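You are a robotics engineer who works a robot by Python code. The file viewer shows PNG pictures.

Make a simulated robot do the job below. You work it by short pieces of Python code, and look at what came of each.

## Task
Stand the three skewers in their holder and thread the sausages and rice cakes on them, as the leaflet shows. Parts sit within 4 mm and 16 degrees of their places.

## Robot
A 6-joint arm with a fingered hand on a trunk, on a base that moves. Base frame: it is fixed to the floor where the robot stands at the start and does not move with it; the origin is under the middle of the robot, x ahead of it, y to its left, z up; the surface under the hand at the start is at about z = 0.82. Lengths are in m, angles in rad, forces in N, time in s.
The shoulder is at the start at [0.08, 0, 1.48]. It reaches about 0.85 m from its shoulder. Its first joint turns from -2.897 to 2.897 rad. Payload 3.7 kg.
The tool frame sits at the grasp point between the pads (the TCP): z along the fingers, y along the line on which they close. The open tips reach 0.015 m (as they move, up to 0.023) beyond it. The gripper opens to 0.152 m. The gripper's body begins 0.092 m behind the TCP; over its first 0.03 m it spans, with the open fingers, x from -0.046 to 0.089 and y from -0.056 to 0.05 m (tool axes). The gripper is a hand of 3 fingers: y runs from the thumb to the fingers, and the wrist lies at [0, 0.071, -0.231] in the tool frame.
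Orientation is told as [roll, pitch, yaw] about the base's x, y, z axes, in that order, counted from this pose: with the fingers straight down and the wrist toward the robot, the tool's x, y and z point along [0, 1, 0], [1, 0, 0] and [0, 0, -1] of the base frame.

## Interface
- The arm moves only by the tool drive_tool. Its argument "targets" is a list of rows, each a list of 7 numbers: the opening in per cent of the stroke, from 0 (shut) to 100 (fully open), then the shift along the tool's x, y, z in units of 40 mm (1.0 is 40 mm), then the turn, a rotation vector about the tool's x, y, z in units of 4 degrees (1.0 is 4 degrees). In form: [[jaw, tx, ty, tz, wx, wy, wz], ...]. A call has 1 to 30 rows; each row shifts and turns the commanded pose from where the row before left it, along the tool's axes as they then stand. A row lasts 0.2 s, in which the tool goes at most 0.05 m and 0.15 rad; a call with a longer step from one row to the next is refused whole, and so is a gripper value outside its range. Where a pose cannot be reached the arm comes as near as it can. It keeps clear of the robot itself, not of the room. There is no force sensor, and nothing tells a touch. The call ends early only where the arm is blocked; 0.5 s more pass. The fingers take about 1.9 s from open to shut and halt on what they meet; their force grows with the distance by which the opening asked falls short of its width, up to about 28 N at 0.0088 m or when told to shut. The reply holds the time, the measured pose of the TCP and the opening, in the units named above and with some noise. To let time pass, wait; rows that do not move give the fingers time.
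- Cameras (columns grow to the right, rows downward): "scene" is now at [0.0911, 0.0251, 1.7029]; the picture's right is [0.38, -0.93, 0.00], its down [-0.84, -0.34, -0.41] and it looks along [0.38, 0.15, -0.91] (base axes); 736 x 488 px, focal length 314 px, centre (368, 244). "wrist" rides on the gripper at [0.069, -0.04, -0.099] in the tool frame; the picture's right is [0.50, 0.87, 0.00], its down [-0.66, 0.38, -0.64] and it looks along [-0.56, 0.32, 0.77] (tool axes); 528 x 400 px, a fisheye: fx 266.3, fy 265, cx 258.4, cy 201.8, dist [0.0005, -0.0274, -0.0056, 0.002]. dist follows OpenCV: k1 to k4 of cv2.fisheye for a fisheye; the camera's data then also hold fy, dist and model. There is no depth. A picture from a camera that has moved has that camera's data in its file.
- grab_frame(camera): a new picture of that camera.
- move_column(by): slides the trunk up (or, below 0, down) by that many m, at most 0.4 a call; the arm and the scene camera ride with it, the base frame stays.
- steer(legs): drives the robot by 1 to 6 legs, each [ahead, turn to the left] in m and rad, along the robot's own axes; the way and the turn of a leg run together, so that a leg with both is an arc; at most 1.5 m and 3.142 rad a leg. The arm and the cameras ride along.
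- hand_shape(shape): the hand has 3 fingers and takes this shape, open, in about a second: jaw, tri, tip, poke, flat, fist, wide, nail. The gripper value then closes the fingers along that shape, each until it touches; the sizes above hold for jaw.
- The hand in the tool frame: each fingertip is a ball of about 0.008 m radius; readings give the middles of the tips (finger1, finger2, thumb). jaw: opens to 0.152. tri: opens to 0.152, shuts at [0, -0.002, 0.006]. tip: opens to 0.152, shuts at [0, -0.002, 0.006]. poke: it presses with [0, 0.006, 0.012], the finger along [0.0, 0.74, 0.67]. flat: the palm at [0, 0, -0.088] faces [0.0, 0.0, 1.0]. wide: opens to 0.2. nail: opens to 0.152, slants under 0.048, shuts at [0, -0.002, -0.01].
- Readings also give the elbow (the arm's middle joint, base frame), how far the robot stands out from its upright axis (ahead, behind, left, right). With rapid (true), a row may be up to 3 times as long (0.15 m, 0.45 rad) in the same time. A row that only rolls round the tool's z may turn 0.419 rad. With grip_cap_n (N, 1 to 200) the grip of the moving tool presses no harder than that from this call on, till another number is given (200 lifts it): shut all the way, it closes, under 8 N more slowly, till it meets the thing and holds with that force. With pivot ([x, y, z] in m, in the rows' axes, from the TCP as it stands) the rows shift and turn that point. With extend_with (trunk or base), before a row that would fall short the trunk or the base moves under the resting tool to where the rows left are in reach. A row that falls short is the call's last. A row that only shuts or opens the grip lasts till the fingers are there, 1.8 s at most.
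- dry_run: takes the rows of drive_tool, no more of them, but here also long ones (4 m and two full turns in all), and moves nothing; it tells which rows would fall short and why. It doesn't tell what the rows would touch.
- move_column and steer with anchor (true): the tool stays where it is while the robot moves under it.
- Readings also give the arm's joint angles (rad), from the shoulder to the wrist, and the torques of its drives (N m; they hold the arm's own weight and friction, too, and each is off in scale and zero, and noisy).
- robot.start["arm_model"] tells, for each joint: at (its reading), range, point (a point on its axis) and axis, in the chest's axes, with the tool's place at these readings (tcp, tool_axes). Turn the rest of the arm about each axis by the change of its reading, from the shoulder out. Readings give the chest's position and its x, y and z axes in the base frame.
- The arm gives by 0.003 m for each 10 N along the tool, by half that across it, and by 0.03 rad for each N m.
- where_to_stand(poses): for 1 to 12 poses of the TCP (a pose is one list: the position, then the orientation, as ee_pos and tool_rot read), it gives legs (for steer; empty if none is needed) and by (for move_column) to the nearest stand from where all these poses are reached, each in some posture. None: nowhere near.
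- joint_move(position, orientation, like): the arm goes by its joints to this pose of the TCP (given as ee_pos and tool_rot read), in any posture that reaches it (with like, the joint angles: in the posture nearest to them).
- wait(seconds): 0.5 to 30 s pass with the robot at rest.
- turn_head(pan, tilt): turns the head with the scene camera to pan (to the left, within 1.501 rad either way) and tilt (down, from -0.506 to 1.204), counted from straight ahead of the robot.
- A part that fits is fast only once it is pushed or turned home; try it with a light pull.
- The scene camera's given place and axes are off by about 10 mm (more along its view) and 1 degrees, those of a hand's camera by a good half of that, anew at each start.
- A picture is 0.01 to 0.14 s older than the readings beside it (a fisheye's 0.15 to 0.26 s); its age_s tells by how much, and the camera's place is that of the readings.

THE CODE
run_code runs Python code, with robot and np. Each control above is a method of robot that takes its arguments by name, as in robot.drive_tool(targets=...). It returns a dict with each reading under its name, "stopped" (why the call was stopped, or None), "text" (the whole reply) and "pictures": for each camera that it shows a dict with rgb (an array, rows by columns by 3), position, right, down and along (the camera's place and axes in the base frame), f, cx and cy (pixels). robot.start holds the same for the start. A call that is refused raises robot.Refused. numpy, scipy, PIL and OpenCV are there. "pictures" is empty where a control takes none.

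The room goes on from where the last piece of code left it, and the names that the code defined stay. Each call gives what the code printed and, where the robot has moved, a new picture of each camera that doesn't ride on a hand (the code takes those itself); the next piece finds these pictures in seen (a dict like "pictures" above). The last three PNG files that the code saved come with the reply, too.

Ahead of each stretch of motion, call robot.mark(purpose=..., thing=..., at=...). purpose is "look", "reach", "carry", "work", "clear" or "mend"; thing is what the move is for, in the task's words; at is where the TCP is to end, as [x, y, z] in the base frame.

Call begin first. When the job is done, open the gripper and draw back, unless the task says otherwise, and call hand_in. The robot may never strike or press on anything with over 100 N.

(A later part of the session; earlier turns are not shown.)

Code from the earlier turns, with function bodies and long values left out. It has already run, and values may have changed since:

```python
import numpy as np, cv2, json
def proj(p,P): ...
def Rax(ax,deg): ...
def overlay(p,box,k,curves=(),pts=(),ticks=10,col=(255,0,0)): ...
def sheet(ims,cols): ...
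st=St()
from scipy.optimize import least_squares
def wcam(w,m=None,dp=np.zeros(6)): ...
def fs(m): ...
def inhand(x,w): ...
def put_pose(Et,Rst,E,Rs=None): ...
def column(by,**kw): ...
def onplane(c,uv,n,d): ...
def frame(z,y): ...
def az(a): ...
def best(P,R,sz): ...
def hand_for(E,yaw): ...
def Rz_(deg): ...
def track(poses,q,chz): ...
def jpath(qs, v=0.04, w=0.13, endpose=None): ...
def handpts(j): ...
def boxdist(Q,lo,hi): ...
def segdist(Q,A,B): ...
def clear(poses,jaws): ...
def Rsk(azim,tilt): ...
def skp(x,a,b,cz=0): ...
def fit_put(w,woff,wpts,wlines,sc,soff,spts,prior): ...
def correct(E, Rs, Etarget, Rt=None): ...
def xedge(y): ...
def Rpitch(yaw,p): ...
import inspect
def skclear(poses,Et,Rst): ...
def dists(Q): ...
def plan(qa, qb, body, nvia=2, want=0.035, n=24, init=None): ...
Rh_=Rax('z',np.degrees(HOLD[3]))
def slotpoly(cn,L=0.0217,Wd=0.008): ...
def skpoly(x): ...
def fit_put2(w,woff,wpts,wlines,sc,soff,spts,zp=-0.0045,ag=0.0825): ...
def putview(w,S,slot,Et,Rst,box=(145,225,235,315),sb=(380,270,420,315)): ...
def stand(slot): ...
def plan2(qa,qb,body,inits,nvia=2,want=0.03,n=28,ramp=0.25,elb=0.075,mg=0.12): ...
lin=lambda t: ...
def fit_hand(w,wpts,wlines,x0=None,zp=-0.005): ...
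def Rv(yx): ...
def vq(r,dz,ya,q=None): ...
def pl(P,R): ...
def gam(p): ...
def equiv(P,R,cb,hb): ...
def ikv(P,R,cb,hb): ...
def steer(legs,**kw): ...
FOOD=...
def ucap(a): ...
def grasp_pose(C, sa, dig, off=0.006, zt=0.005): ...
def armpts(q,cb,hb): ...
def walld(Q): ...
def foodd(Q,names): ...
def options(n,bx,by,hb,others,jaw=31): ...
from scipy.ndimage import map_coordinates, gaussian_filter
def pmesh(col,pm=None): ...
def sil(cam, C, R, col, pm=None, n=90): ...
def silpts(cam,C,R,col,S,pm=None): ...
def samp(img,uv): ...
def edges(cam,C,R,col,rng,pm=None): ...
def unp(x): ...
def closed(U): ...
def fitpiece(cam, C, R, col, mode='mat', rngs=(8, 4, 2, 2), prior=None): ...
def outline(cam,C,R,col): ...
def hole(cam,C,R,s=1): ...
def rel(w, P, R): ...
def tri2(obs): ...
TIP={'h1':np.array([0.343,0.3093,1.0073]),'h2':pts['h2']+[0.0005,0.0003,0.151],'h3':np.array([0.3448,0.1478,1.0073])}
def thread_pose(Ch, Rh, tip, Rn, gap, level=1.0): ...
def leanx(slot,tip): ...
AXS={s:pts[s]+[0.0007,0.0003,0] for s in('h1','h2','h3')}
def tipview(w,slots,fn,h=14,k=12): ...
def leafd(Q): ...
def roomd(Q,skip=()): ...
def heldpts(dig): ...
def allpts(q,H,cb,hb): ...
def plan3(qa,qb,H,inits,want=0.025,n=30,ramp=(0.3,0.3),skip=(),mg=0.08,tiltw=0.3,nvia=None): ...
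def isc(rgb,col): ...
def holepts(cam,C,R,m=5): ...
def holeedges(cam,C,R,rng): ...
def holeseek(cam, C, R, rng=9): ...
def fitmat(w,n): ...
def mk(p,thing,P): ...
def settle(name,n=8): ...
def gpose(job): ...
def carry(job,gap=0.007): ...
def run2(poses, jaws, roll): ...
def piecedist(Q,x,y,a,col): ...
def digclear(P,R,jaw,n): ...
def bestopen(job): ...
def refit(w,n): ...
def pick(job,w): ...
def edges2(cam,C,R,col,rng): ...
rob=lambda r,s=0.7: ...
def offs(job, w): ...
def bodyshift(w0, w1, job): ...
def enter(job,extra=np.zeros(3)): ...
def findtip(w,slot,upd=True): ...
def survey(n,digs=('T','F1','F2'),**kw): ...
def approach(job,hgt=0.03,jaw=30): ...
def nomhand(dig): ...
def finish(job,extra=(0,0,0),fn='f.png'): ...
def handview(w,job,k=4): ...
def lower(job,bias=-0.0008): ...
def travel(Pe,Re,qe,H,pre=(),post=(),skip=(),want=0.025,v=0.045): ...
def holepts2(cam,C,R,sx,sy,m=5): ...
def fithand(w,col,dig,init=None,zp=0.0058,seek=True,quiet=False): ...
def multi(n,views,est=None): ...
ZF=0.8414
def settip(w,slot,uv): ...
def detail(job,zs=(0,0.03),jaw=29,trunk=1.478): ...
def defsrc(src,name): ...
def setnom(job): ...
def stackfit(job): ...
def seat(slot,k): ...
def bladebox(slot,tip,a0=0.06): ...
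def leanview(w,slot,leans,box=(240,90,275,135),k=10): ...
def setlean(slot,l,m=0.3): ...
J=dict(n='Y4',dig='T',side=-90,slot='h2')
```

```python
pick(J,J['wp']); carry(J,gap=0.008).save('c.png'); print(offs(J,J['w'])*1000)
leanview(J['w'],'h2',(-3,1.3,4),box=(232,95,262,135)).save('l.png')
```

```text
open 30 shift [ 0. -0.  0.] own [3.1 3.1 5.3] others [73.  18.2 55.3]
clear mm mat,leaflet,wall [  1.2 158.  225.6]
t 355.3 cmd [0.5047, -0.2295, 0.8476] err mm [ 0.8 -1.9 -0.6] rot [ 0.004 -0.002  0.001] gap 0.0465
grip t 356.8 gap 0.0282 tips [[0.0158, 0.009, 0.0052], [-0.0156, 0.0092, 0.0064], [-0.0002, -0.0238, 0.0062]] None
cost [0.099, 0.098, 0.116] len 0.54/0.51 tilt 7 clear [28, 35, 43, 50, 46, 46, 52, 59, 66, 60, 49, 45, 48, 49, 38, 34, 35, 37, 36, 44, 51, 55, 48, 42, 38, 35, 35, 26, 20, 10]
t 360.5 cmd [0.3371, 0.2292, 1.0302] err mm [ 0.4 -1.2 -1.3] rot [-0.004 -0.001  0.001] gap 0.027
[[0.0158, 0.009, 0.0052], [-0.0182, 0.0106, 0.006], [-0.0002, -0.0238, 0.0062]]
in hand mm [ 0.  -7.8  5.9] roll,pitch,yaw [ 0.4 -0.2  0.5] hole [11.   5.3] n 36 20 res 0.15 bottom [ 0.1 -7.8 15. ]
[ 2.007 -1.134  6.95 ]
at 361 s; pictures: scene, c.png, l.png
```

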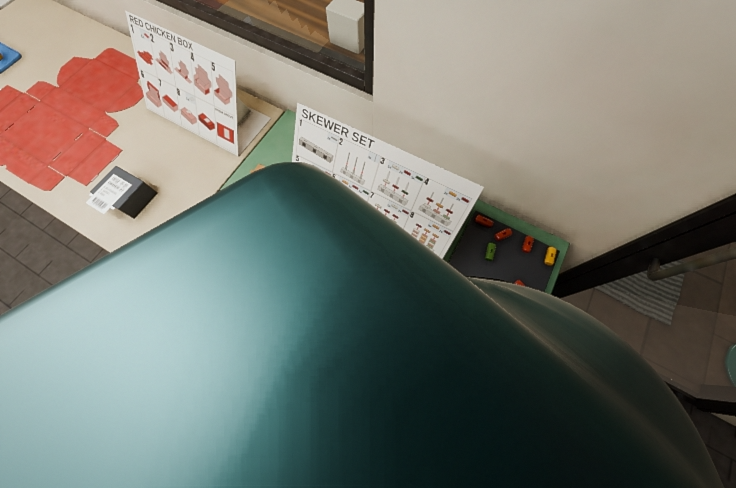

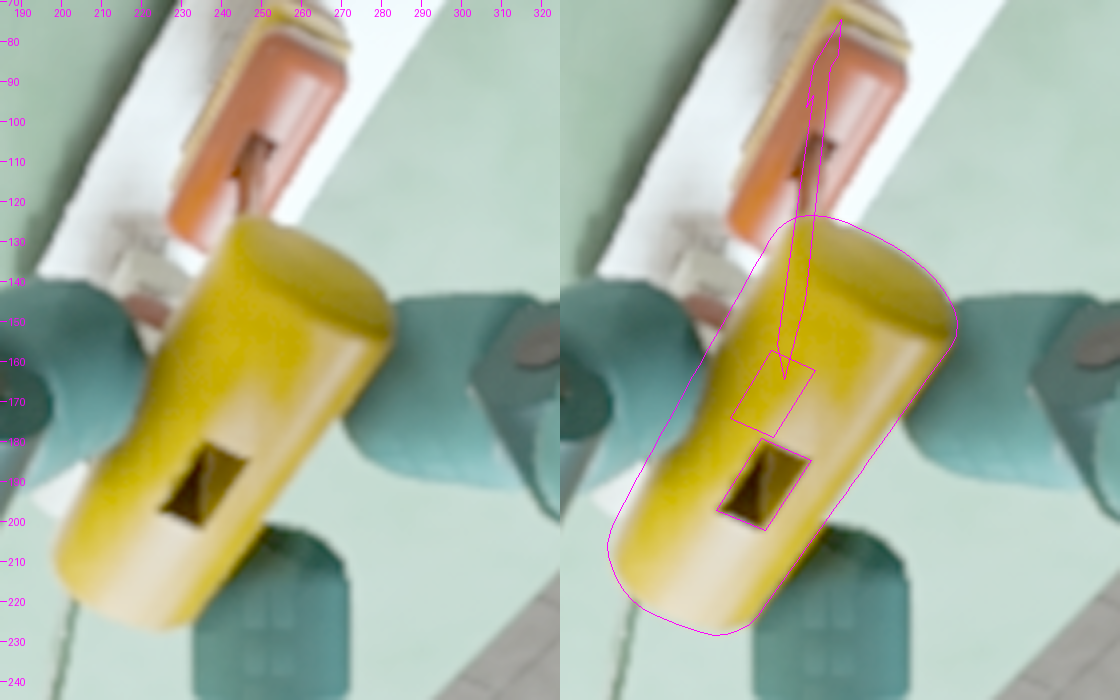

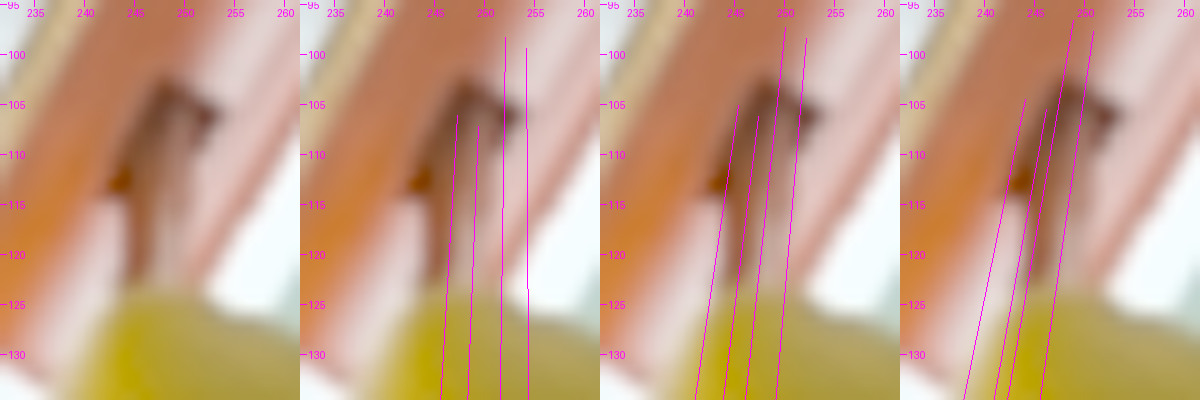

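```python
def findtip(w,slot,upd=True):
    wc=wcam(w); img=w['rgb'].astype(float).min(2)
    g=np.array([[x,y,0] for x in np.arange(-6.5,7.1,0.2) for y in np.arange(-2.5,3.6,0.2)])*1e-3@Rh_.T+np.r_[AXS[slot][:2],1.0073]
    U=proj(wc,g); G1=gaussian_filter(img,1.0); f=lambda du,dv:map_coordinates(G1,[U[:,1]+dv,U[:,0]+du],order=1)
    sc=f(0,0)-np.sort([f(4*np.cos(t),4*np.sin(t)) for t in np.arange(8)*np.pi/4],0)[5]; i=sc.argmax(); u,v=np.round(U[i]).astype(int)
    print(slot,'tip lean mm',((g[i]-AXS[slot])[:2]*1000).round(1),'was',((TIP[slot]-AXS[slot])[:2]*1000).round(1),'score %.1f'%sc[i],U[i].round(1))
    if upd: TIP[slot]=g[i]
    u=min(max(u,16),511); v=min(max(v,16),383); return overlay(w,(u-16,v-16,u+16,v+16),8,pts=[U[i]],ticks=5)
if finish(J,(-0.0002,-0.0003,0)): stackfit(J)
```

```text
sideways mm [-2.2  0.9 -6.9]
t 363.3 cmd [0.3348, 0.2298, 0.9993] err mm [ 0.2 -1.3 -1.6] rot [-0.003 -0.005  0.003] gap 0.0274
piece shift px (np.float64(-1.0), np.float64(1.0)) 0.48 tips [[0.0156, 0.0089, 0.0051], [-0.0167, 0.0107, 0.0062], [-0.0002, -0.0238, 0.0062]]
t 365.3 cmd [0.3327, 0.2284, 0.9456] err mm [ 1.1 -0.8 -1. ] rot [-0.003 -0.005  0.003] gap 0.0275
piece z at release 0.9391 seat 0.9361 [[0.0156, 0.0089, 0.0051], [-0.0167, 0.0107, 0.0062], [-0.0002, -0.0238, 0.0062]]
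grip t 366.4 gap 0.0463 tips [[0.0248, 0.015, 0.0064], [-0.0257, 0.015, 0.0063], [-0.0005, -0.0311, 0.0065]] None
t 367.6 cmd [0.3327, 0.2284, 1.029] err mm [ 0.5 -1.9  0.1] rot [ 0.006 -0.001  0.002] gap 0.0464
h2 tip lean mm [-0.2  2.1] was [1.3 1.3] score 58.3 [235.3 164.2]
{'h1': ['W', 'R', 'W'], 'h2': ['R', 'Y', 'R', 'Y'], 'h3': ['G', 'R', 'W']}
top piece z 0.9346 (model 0.9361) twist -0.5
at 368 s; pictures: scene, f.png
```

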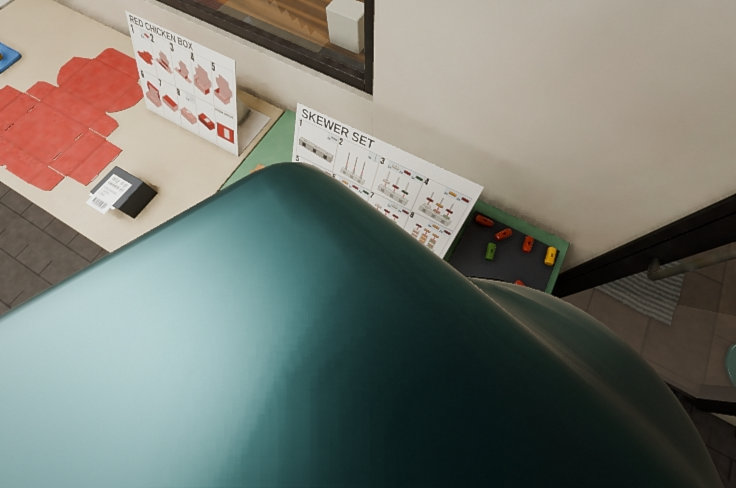

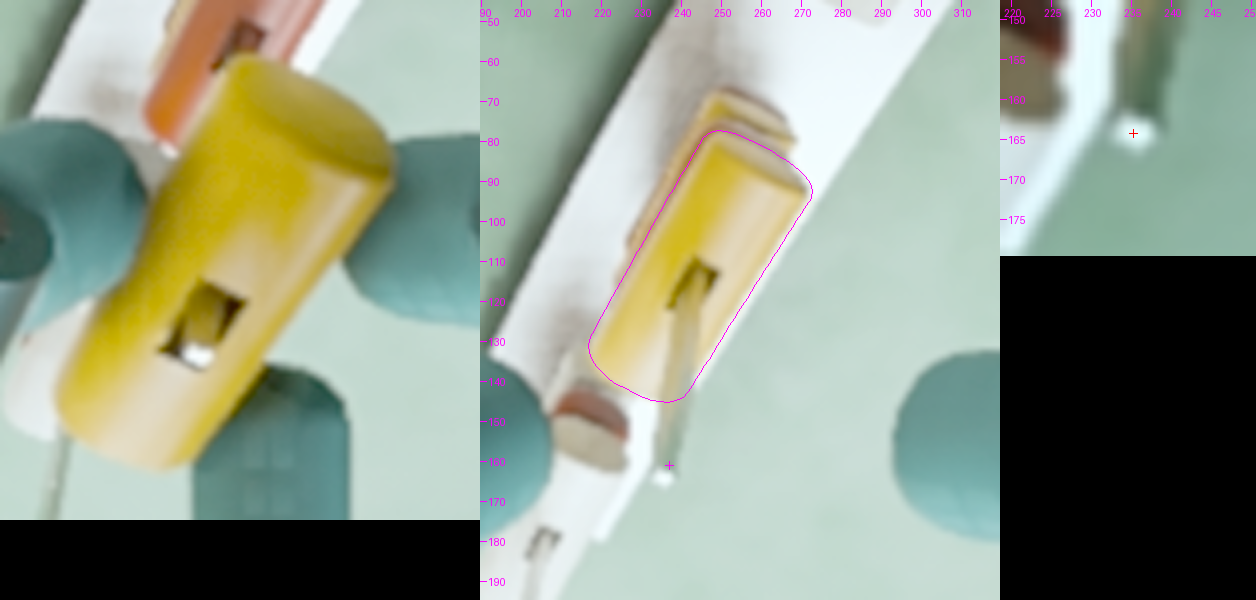

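```python
J=dict(n='G1',dig='F2',side=90,slot='h3',dyaw=-3,preyaw=-3)
approach(J).save('p.png')
```

```text
cost [0.099, 0.266, 0.088] len 0.49/0.44 tilt 3 clear [14, 22, 22, 25, 29, 29, 31, 34, 32, 27, 28, 34, 22, 22, 34, 33, 30, 30, 36, 32, 29, 26, 22, 22, 29, 41, 53, 44, 36, 28]
t 371.5 cmd [0.6226, -0.0781, 0.8779] err mm [ 1.9 -1.6 -1.5] rot [ 0.002  0.003 -0.002] gap 0.0464
G1 at [0.6204, -0.0707] 15.0 moved mm [-0.9  1.3] 0.6 n 42 20 res 0.28
at 372 s; pictures: scene, p.png
```

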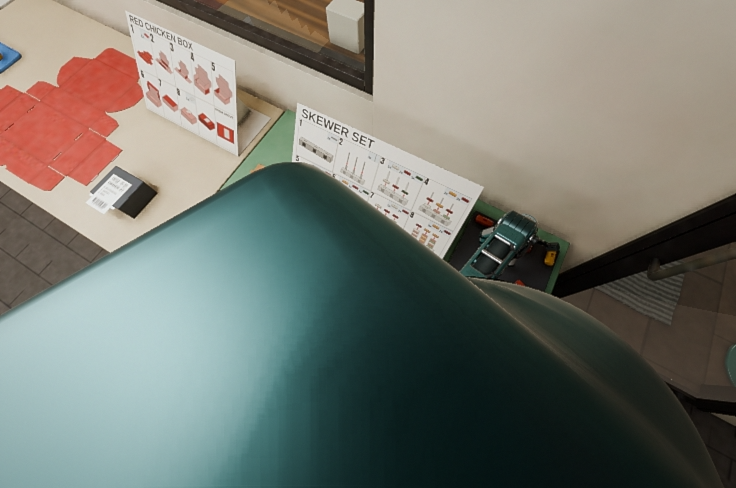

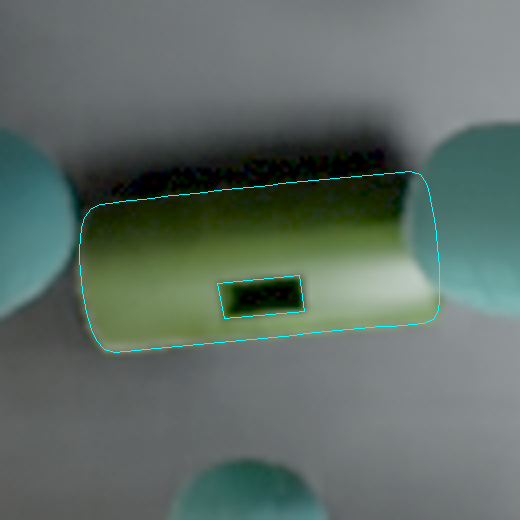

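```python
defsrc(inspect.getsource(travel).replace("w=0.25 if roll else 0.14","w=max(0.25,abs(qb[6]-qa[6])/18) if roll else 0.14"),'travel')
pick(J,J['wp']); carry(J,gap=0.011).save('c.png'); print(offs(J,J['w'])*1000)
findtip(J['w'],'h3',False).save('l.png')
```

```text
open 32 shift [0. 0. 0.] own [3.4 6.8 5.3] others [54.2 49.3  7.3]
clear mm mat,leaflet,wall [ 1.2 38.8 88.1]
t 373.6 cmd [0.6207, -0.076, 0.8488] err mm [ 1.9 -3.2 -1. ] rot [ 0.003 -0.001  0.003] gap 0.0498
grip t 375.1 gap 0.0282 tips [[0.0179, 0.0101, 0.0064], [-0.0217, 0.0132, 0.006], [0.0005, -0.0223, 0.0064]] None
cost [0.566, 0.209, 0.179] len 0.50/0.38 tilt 56 clear [26, 41, 50, 60, 54, 46, 41, 38, 37, 33, 32, 33, 36, 39, 42, 45, 46, 47, 47, 47, 47, 47, 48, 48, 49, 50, 51, 52, 54, 57, 61, 57, 53, 54, 56, 55, 44, 29, 19, 13]
t 379.5 cmd [0.3551, 0.1496, 1.0332] err mm [ 0.2 -1.9 -1.6] rot [ 0.     0.003 -0.003] gap 0.027
[[0.0145, 0.0085, 0.0044], [-0.0198, 0.012, 0.005], [-0.0002, -0.0173, 0.005]]
in hand mm [-5.8  3.2  5.8] roll,pitch,yaw [ 0.2  0.5 -0.8] hole [10.6  5.4] n 33 20 res 0.15 bottom [-5.8  3.3 14.9]
[-0.675 -1.31  10.517]
h3 tip lean mm [ 4.8 -1.8] was [3.2 1. ] score 14.1 [255.1 170.9]
at 380 s; pictures: scene, c.png, l.png
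```

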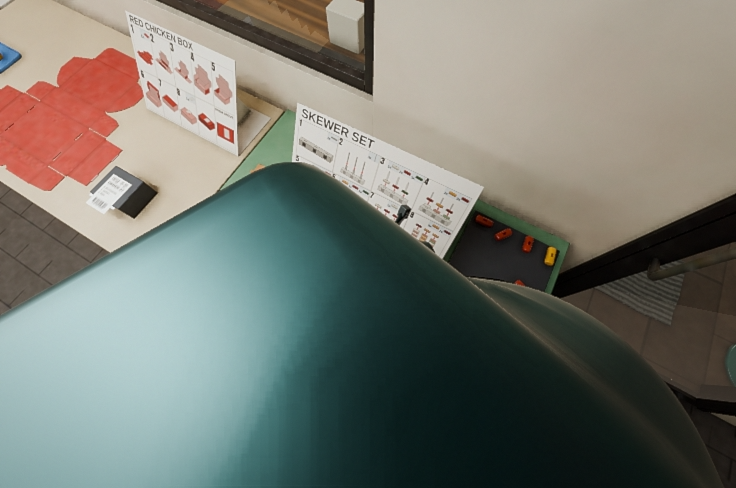

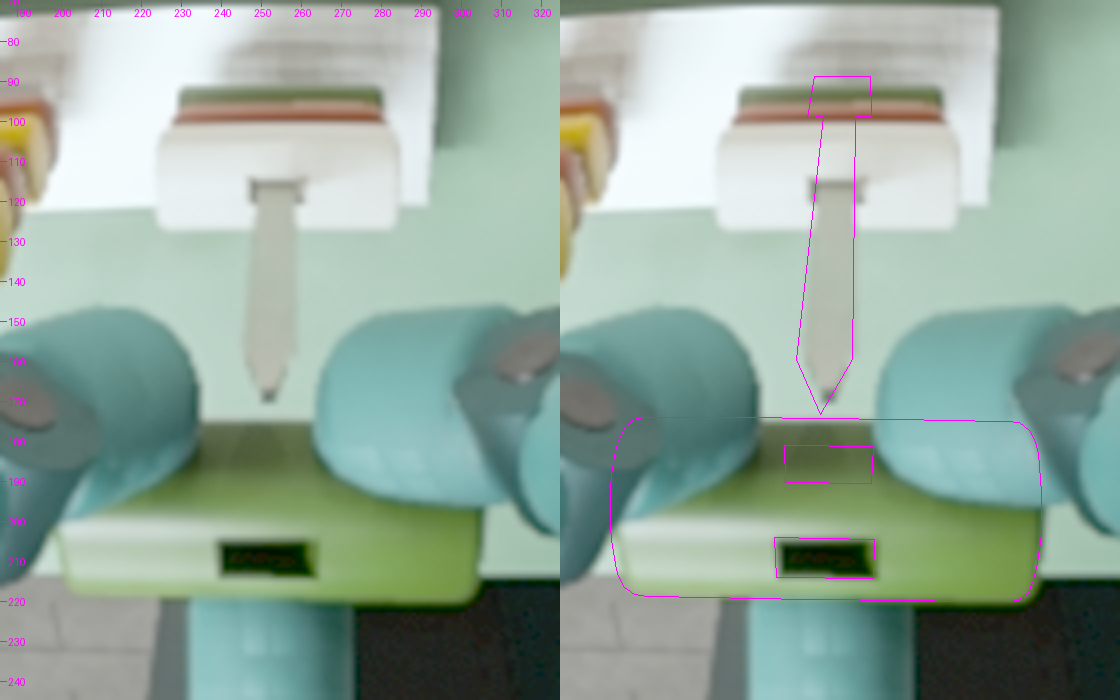

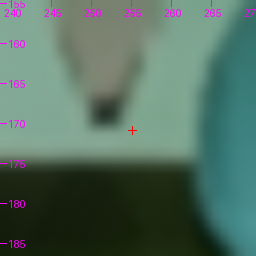

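```python
settip(J['w'],'h3',(251.7,168.7))
if finish(J,(-0.0005,0,0)): stackfit(J)
```

```text
h3 [6.1 0.1]
sideways mm [  3.1   0.5 -10.5]
t 382.4 cmd [0.3573, 0.1501, 0.9987] err mm [ 1.8 -0.6 -0.8] rot [0.002 0.005 0.001] gap 0.027
piece shift px (np.float64(0.0), np.float64(-1.0)) 0.8 tips [[0.0145, 0.0085, 0.0044], [-0.0198, 0.012, 0.005], [-0.0002, -0.0173, 0.005]]
t 384.3 cmd [0.3537, 0.1492, 0.9453] err mm [ 0.1 -0.8 -0.6] rot [ 0.004 -0.     0.002] gap 0.027
piece z at release 0.9391 seat 0.9361 [[0.0145, 0.0085, 0.0044], [-0.0198, 0.012, 0.005], [-0.0002, -0.0173, 0.005]]
grip t 385.6 gap 0.0439 tips [[0.0256, 0.0161, 0.0059], [-0.0262, 0.0166, 0.0058], [-0.0004, -0.03, 0.0054]] None
t 386.9 cmd [0.3537, 0.1492, 1.029] err mm [ 2.  -2.4 -0.2] rot [ 0.007  0.    -0.003] gap 0.0436
h3 tip lean mm [-3.1 -0.3] was [6.1 0.1] score 11.3 [250.8 185.1]
{'h1': ['W', 'R', 'W'], 'h2': ['R', 'Y', 'R', 'Y'], 'h3': ['G', 'R', 'W', 'G']}
top piece z 0.9350 (model 0.9361) twist 0.4
at 387 s; pictures: scene, f.png
```

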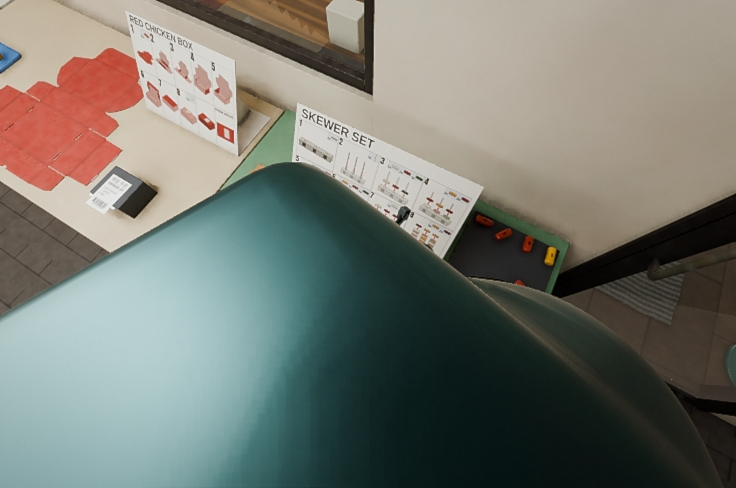

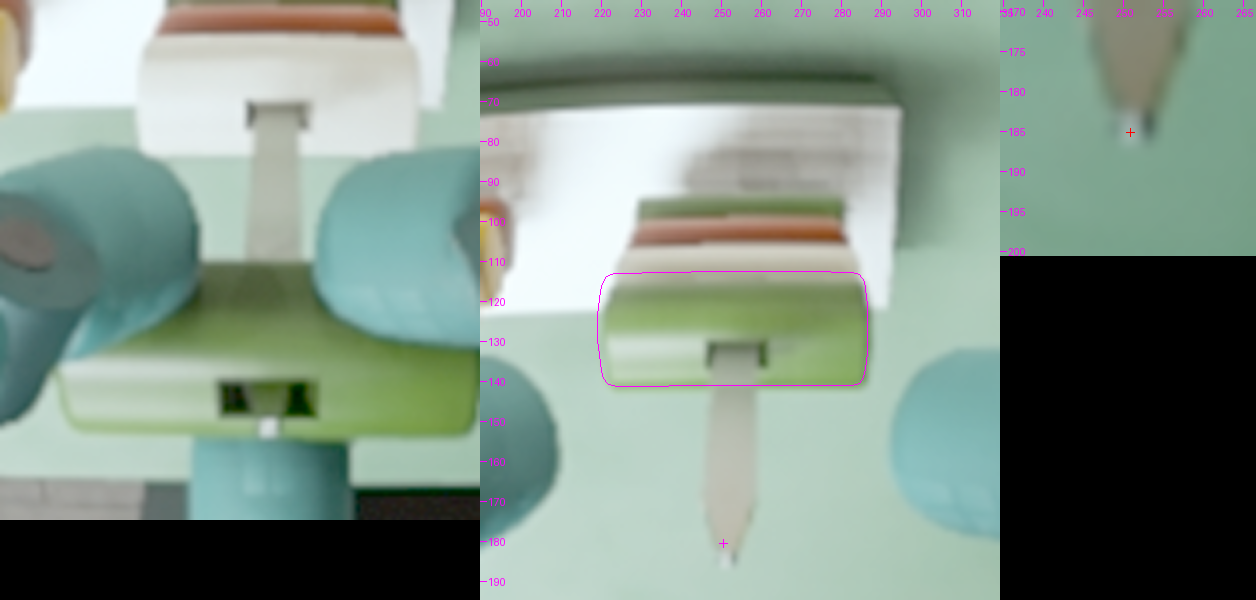

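```python
settip(J['w2'],'h3',(251.5,184.7))
J=dict(n='R3',dig='F1',side=-90,slot='h1',dyaw=2,preyaw=3,trunk=1.44)
detail(J,trunk=1.44)
approach(J,jaw=29).save('p.png')
```

```text
h3 [-2.8 -0.7]
None 2 0 m 0.16 q7 2.84 [('mat', 1, 9), ('leaf', 52, 35), ('wall', 12, 24), ('food', 8, 9)]
None 2 0.03 m 0.12 q7 2.88 [('mat', 31, 9), ('leaf', 52, 36), ('wall', 12, 24), ('food', 21, 9)]
cost [0.113, 0.099, 0.121] len 0.48/0.42 tilt 9 clear [13, 20, 22, 22, 23, 23, 22, 23, 22, 22, 33, 35, 22, 31, 40, 27, 22, 26, 35, 41, 33, 26, 22, 23, 31, 39, 46, 42, 27, 13]
t 390.7 cmd [0.6935, -0.0735, 0.9157] err mm [ 0.1 -3.5 -0.3] rot [-0.003 -0.001  0.002] gap 0.0436
trunk way clear 12.7
column t 391.8 None err mm [ 0.4 -1.7 -0.4] [0.1022, 0.0334, 1.4402] gap 0.0436
R3 at [0.6904, -0.0782] -31.2 moved mm [0.  0.8] -0.2 n 88 20 res 0.36
   R1 [-0.9  0.1] 0.5
   R4 [0.1 1.9] 2.6
at 392 s; pictures: scene, p.png
```

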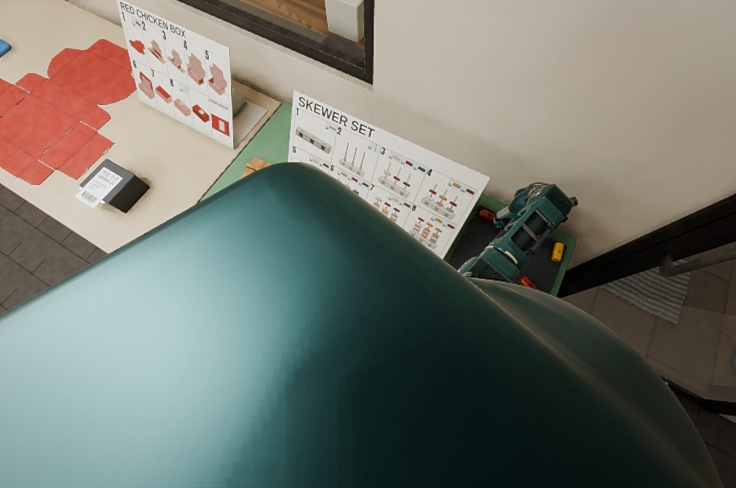

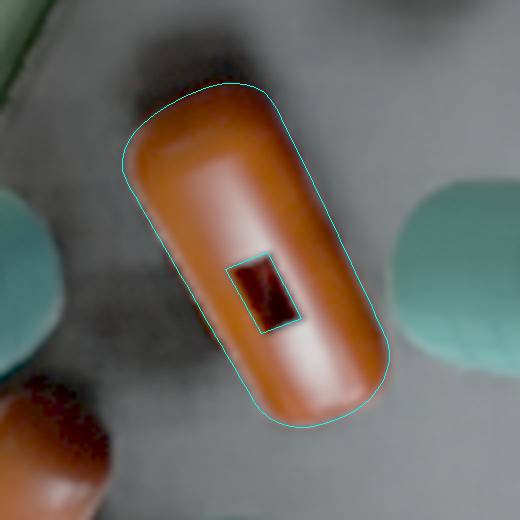

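```python
pick(J,J['wp']); carry(J,gap=0.008).save('c.png'); print(offs(J,J['w'])*1000)
leanview(J['w'],'h1',(-3,1,4.5),box=(245,95,278,135)).save('l.png')
```

```text
open 30 shift [-0.  0.  0.] own [5.3 3.3 4.4] others [30.3  7.  30.2]
clear mm mat,leaflet,wall [ 1.2 60.5 12.3]
t 393.9 cmd [0.6935, -0.0717, 0.8481] err mm [ 0.2 -3.1  1.2] rot [0.004 0.003 0.002] gap 0.0437
grip t 395.2 gap 0.0282 tips [[0.0205, 0.0122, 0.0066], [-0.019, 0.0103, 0.0066], [-0.0005, -0.0196, 0.0046]] None
column t 396.3 None err mm [ 0.3 -1.7 -1.8] [0.1023, 0.0351, 1.477] gap 0.0277
cost [0.22, 0.181, 0.141] len 0.62/0.55 tilt 4 clear [16, 29, 44, 48, 49, 39, 31, 23, 28, 33, 31, 22, 22, 32, 46, 41, 34, 41, 49, 60, 56, 53, 55, 55, 48, 38, 33, 29, 20, 10]
t 401.1 cmd [0.3278, 0.307, 1.0302] err mm [-1.  -1.9  0.5] rot [-0.003 -0.006  0.001] gap 0.0265
[[0.0197, 0.0104, 0.0066], [-0.0181, 0.0114, 0.0058], [0.0, -0.02, 0.0054]]
in hand mm [7.  0.6 5.9] roll,pitch,yaw [ 1.2 -0.3 -0.8] hole [11.1  5.5] n 24 20 res 0.25 bottom [ 7.2  0.7 15. ]
[0.458 1.069 7.656]
at 402 s; pictures: scene, c.png, l.png
```

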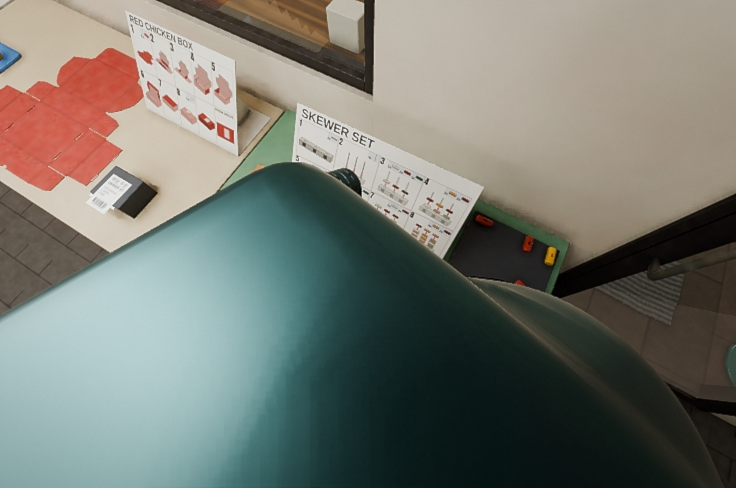

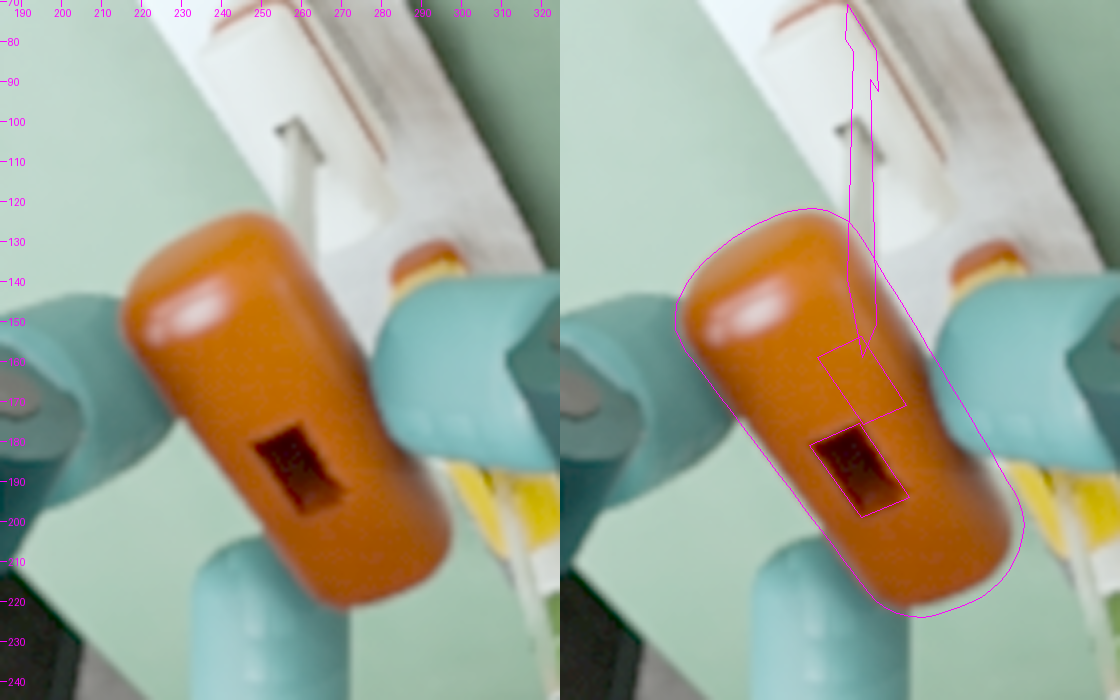

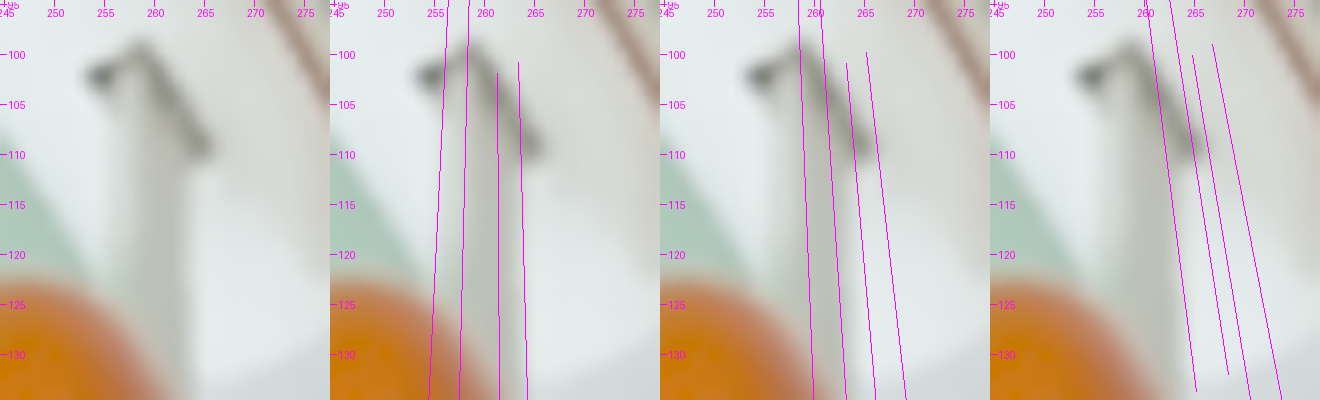

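```python
setlean('h1',-3.0,0.3)
if finish(J): stackfit(J)
```

```text
sideways mm [-0.2 -0.3 -7.6]
t 403.9 cmd [0.328, 0.3066, 0.9986] err mm [-1.1 -2.1 -1. ] rot [-0.002 -0.003 -0.002] gap 0.0268
piece shift px (np.float64(-1.0), np.float64(1.0)) 0.49 tips [[0.0197, 0.0104, 0.0066], [-0.0181, 0.0114, 0.0058], [0.0, -0.02, 0.0054]]
t 406.1 cmd [0.3301, 0.306, 0.9458] err mm [ 1.1 -1.3 -0.1] rot [-0.002 -0.003 -0.002] gap 0.0268
piece z at release 0.9391 seat 0.9361 [[0.0197, 0.0104, 0.0066], [-0.0181, 0.0114, 0.0058], [0.0, -0.02, 0.0054]]
grip t 407.4 gap 0.0453 tips [[0.0268, 0.0159, 0.0061], [-0.0263, 0.0164, 0.0064], [-0.0003, -0.0309, 0.0061]] None
t 408.6 cmd [0.3301, 0.306, 1.029] err mm [ 1.4 -2.8 -0.3] rot [ 0.004 -0.002  0.002] gap 0.0456
h1 tip lean mm [4.1 0.8] was [-3.   0.1] score 6.8 [264.8 153.8]
{'h1': ['W', 'R', 'W', 'R'], 'h2': ['R', 'Y', 'R', 'Y'], 'h3': ['G', 'R', 'W', 'G']}
top piece z 0.9367 (model 0.9361) twist -0.1
at 409 s; pictures: scene, f.png
```

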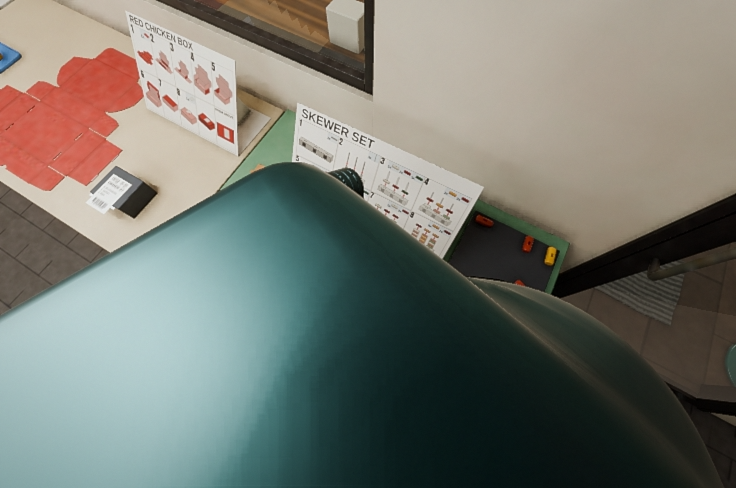

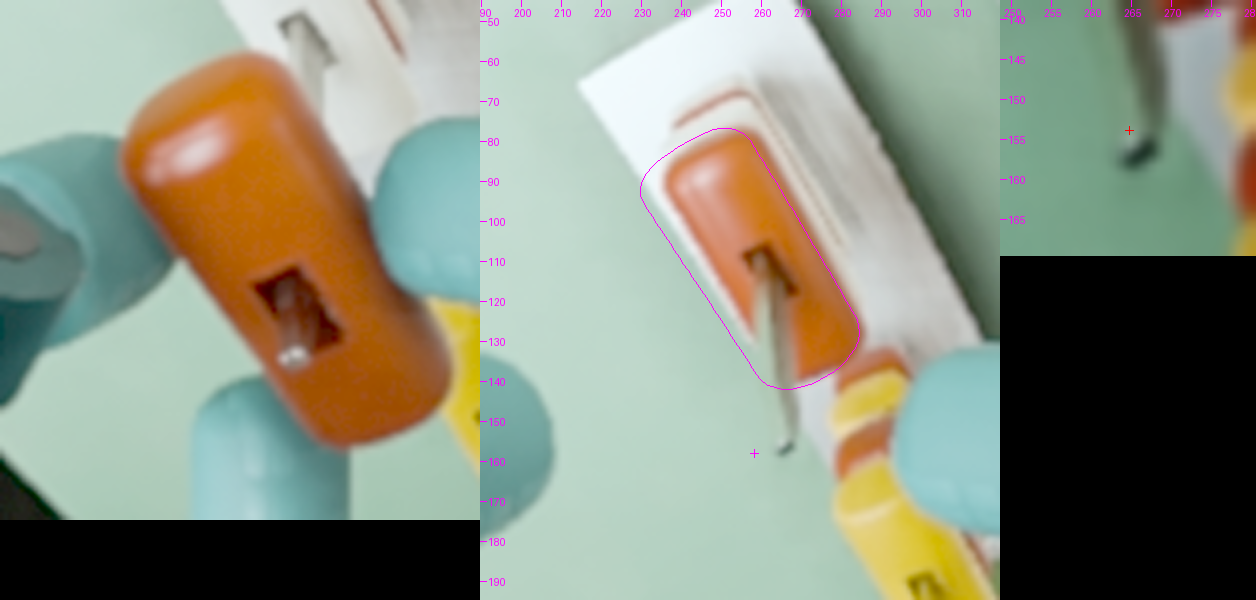

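```python
settip(J['w2'],'h1',(265.7,156.3)); PITCH=0.0194
J=dict(n='R7',dig='F2',side=90,slot='h3')
approach(J).save('p.png')
```

```text
h1 [ 3.9 -0.7]
cost [0.131, 0.129, 0.191] len 0.60/0.58 tilt 8 clear [13, 22, 22, 22, 24, 25, 25, 28, 37, 36, 26, 25, 29, 22, 22, 37, 33, 23, 22, 22, 27, 31, 49, 70, 68, 60, 49, 38, 31, 29]
t 413.0 cmd [0.5789, -0.195, 0.8779] err mm [-0.4 -2.9 -0.4] rot [ 0.003  0.003 -0.003] gap 0.0456
R7 at [0.5716, -0.1938] 71.7 moved mm [-1.3 -0.9] 1.2 n 77 20 res 0.28
at 413 s; pictures: scene, p.png
```

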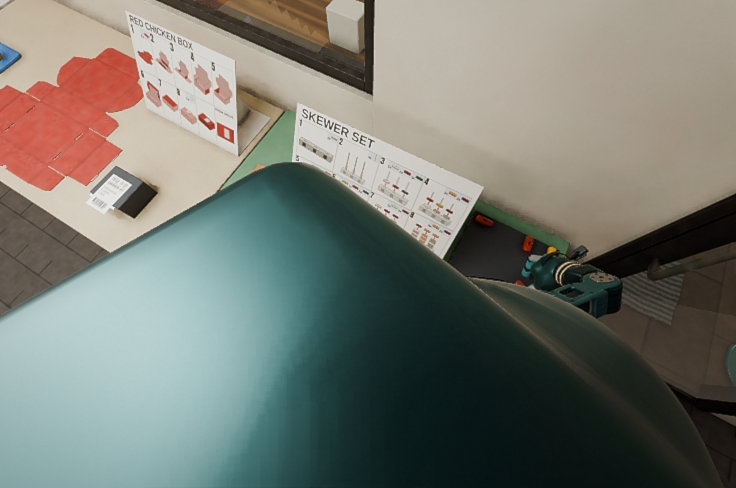

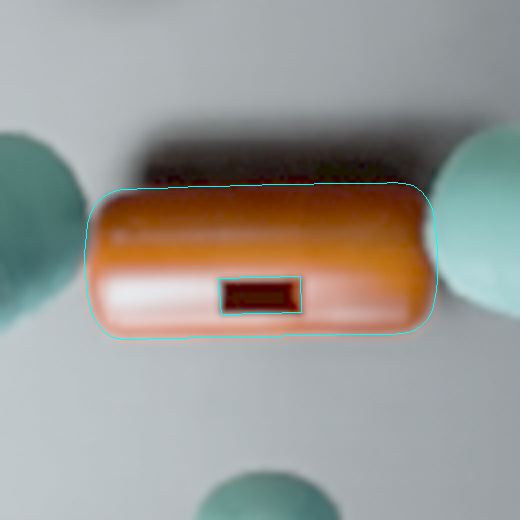

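```python
pick(J,J['wp']); carry(J,gap=0.011).save('c.png'); print(offs(J,J['w'])*1000)
findtip(J['w'],'h3',False).save('l.png')
```

```text
open 29 shift [0. 0. 0.] own [3.3 4.5 3.3] others [85.  59.4 62.8]
clear mm mat,leaflet,wall [  1.2 181.4 108.4]
t 415.1 cmd [0.5781, -0.1936, 0.848] err mm [-0.6 -2.2  0.4] rot [-0.001  0.002  0.001] gap 0.0443
grip t 416.4 gap 0.0263 tips [[0.0159, 0.0091, 0.0052], [-0.0212, 0.0121, 0.0059], [-0.0001, -0.0194, 0.0051]] None
cost [0.098, 0.086, 0.082] len 0.47/0.44 tilt 6 clear [29, 36, 43, 51, 55, 56, 59, 65, 71, 71, 56, 42, 29, 22, 22, 31, 29, 31, 39, 48, 48, 51, 56, 63, 64, 52, 40, 29, 21, 13]
t 419.7 cmd [0.3491, 0.148, 1.0332] err mm [-0.7 -1.3 -2. ] rot [-0.004 -0.004  0.001] gap 0.026
[[0.0157, 0.0087, 0.0038], [-0.0202, 0.012, 0.0053], [0.0, -0.0177, 0.005]]
in hand mm [-5.5  4.2  5.9] roll,pitch,yaw [-0.3  0.4 -0.4] hole [10.5  5.3] n 39 20 res 0.11 bottom [-5.4  4.2 15. ]
[-1.983 -2.089  9.852]
h3 tip lean mm [2.7 3.3] was [-2.8 -0.7] score 16.2 [243.2 163. ]
at 420 s; pictures: scene, c.png, l.png
```

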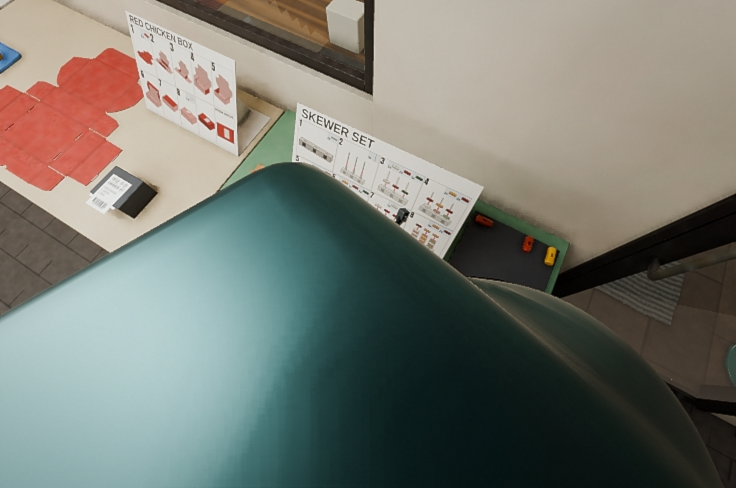

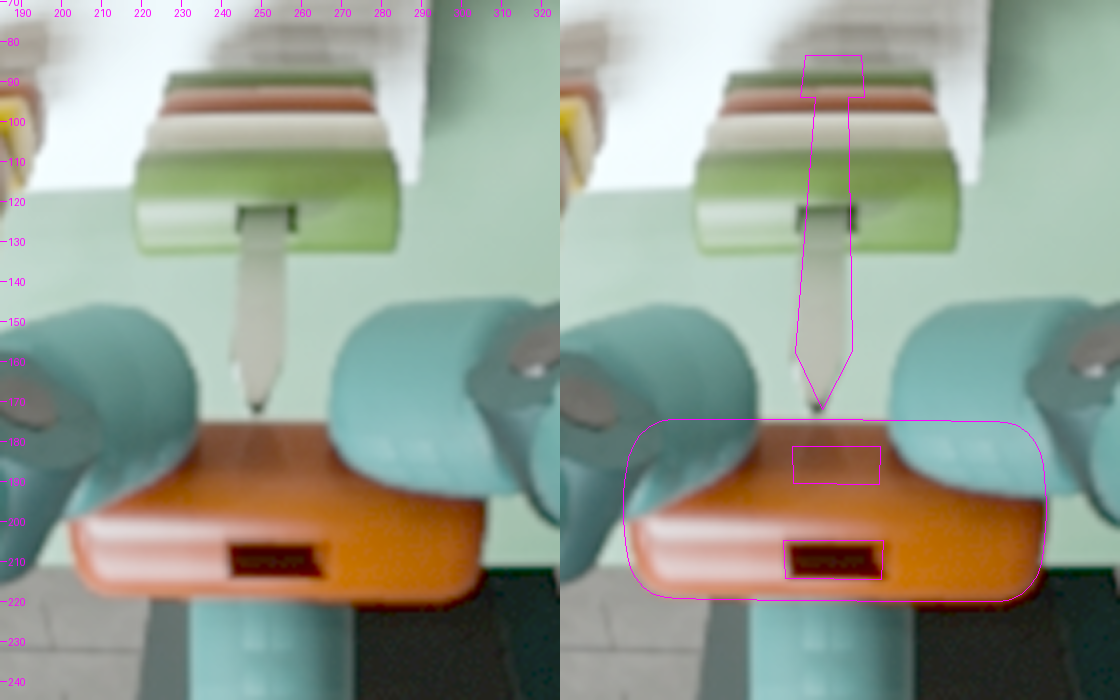

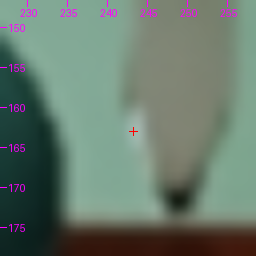

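```python
settip(J['w'],'h3',(248.9,171.6))
if finish(J,(-0.0005,0,0)): stackfit(J)
```

```text
h3 [-2.6  0.1]
sideways mm [ 1.8  2.7 -9.9]
t 422.5 cmd [0.3512, 0.1508, 0.9993] err mm [-1.  -1.8 -1.8] rot [-0.003 -0.001 -0.006] gap 0.026
piece shift px (np.float64(0.0), np.float64(-1.0)) 0.68 tips [[0.0157, 0.0087, 0.0038], [-0.0202, 0.012, 0.0053], [0.0, -0.0177, 0.005]]
t 424.5 cmd [0.3552, 0.151, 0.9644] err mm [-1.1 -2.6 -2.3] rot [-0.003 -0.001 -0.006] gap 0.026
piece z at release 0.9576 seat 0.9546 [[0.0157, 0.0087, 0.0038], [-0.0202, 0.012, 0.0053], [0.0, -0.0177, 0.005]]
grip t 425.5 gap 0.0463 tips [[0.0267, 0.0159, 0.0056], [-0.0276, 0.0162, 0.0062], [0.0004, -0.0312, 0.0065]] None
t 426.8 cmd [0.3552, 0.151, 1.029] err mm [-0.5 -3.4 -1.2] rot [-0.001 -0.004  0.002] gap 0.046
h3 tip lean mm [3.  1.5] was [-2.6  0.1] score 31.6 [250.2 176.9]
{'h1': ['W', 'R', 'W', 'R'], 'h2': ['R', 'Y', 'R', 'Y'], 'h3': ['G', 'R', 'W', 'G', 'R']}
top piece z 0.9515 (model 0.9546) twist -1.0
at 427 s; pictures: scene, f.png
```

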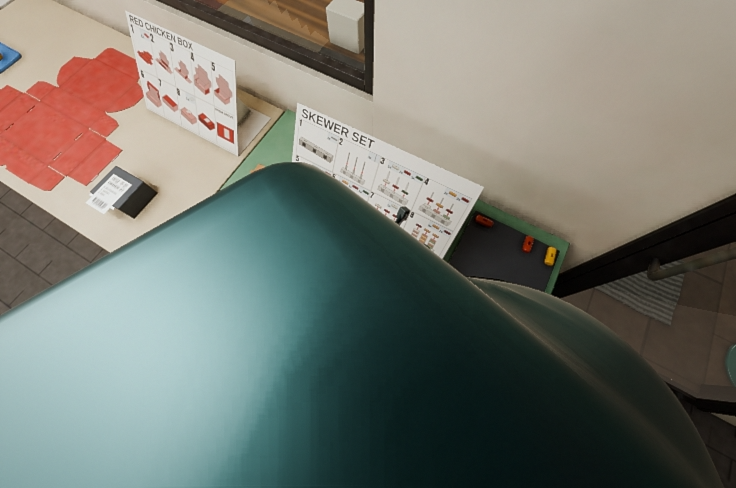

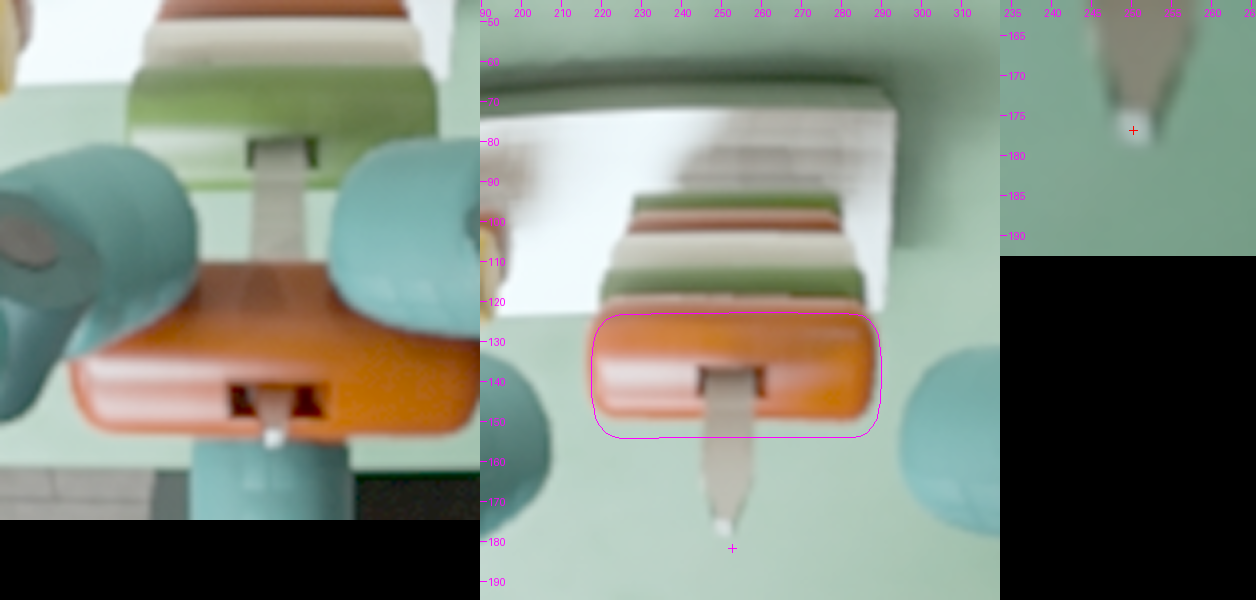

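```python
w2=J['w2']; wc=wcam(w2)
ims=[]
for s in ('h1','h2'):
    u,v=np.round(np.ravel(proj(wc,TIP[s]))).astype(int); print(s,u,v)
    if 16<u<511 and 16<v<383: ims.append(overlay(gam(w2),(u-16,v-16,u+16,v+16),8,pts=[np.ravel(proj(wc,TIP[s]))],ticks=5))
st.P=st.P+[-0.0007,-0.0025,-0.0012]
J=dict(n='W2',dig='T',side=-90,slot='h1')
im=approach(J); sheet([im]+ims,3).save('p.png')
```

```text
h1 33 183
h2 115 184
cost [0.053, 0.079, 0.088] len 0.33/0.31 tilt 8 clear [18, 19, 21, 21, 24, 25, 26, 28, 33, 41, 32, 22, 22, 31, 42, 35, 30, 27, 26, 25, 23, 23, 25, 31, 42, 55, 52, 45, 37, 29]
t 430.3 cmd [0.4886, -0.0985, 0.8779] err mm [ 0.3 -1.3 -2.1] rot [-0.002  0.002 -0.003] gap 0.046
W2 at [0.4944, -0.0945] 88.3 moved mm [-0.4  4.2] 0.2 n 31 10 res 0.19
at 431 s; pictures: scene, p.png
```

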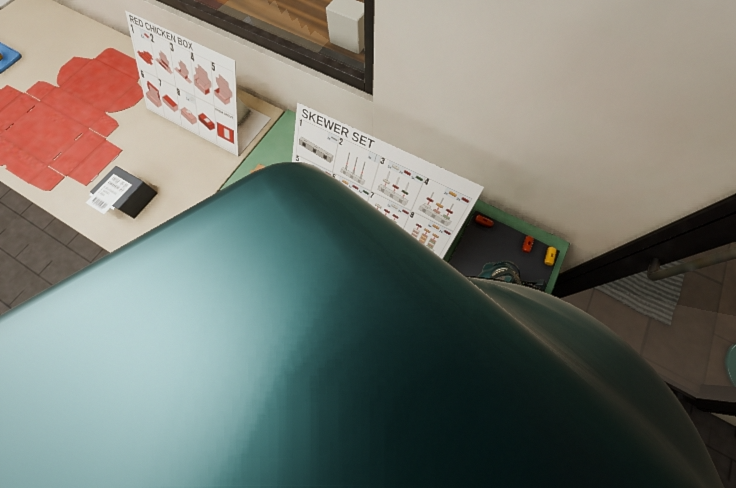

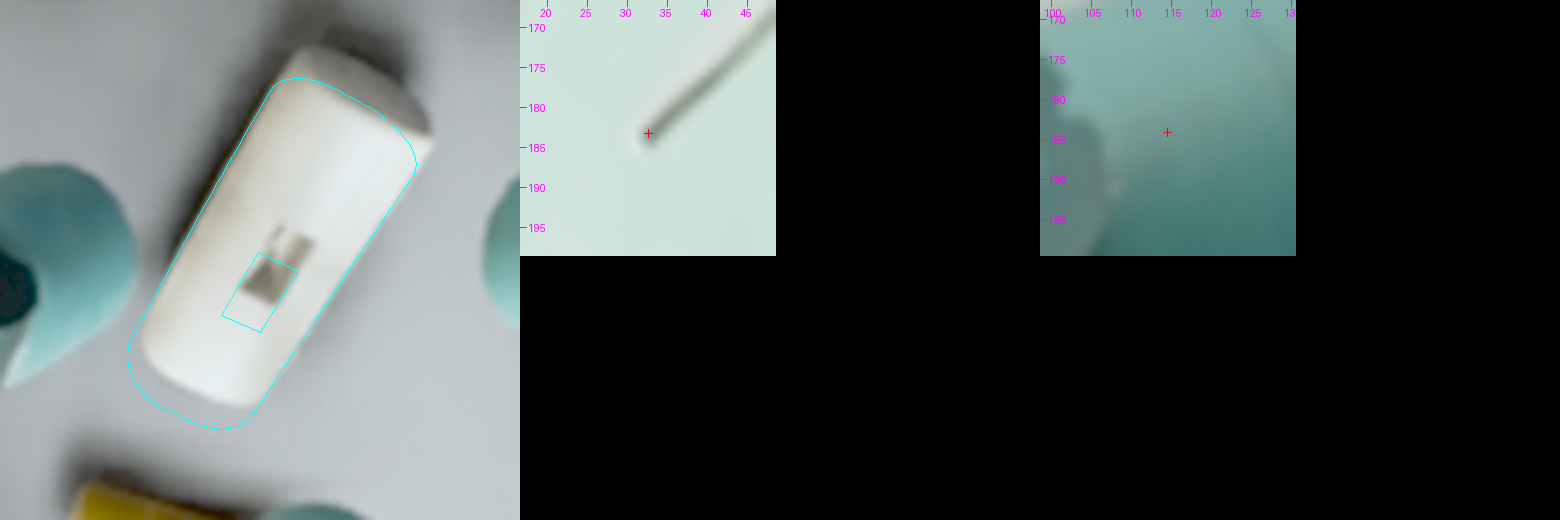

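```python
def fitmat2(w,n,start):
    wc=wcam(w); C=np.array([*start[:2],ZF]); R=Rax('z',start[2]); col=n[0]
    for it,rng in enumerate((3,3,2,2)):
        S,U,N,ok=edges2(wc,C,R,col,rng); Uh,Nh,okh=holeedges(wc,C,R,2)
        pose=lambda x:(C+[x[0],x[1],0],Rax('z',np.degrees(x[2]/0.02))@R)
        f=lambda x:np.r_[np.sum((silpts(wc,*pose(x),col,S)-U)*N,1)[ok],np.sum((holepts(wc,*pose(x))-Uh)*Nh,1)[okh]]
        s=least_squares(f,np.zeros(3),loss='soft_l1',f_scale=0.8,x_scale=0.001); C,R=pose(s.x)
    a=float(np.degrees(np.arctan2(R[1,0],R[0,0]))); print(n,C[:2].round(4).tolist(),round(a,1),ok.sum(),okh.sum(),np.median(np.abs(s.fun)).round(2)); FOOD[n]=[C[0],C[1],a]
    u,v=np.round(np.ravel(proj(wc,C))).astype(int)
    return overlay(gam(w),(u-65,v-65,u+65,v+65),4,[outline(wc,C,R,col),hole(wc,C,R)],ticks=0,col=(0,255,255))
FOOD['Y3']=[0.4785,-0.0275,3.8]
fitmat2(J['wp'],'W2',[0.4944,-0.0995,88.3]).save('p.png')
```

```text
W2 [0.4943, -0.0996] 88.4 90 19 0.23
at 431 s; pictures: p.png
```

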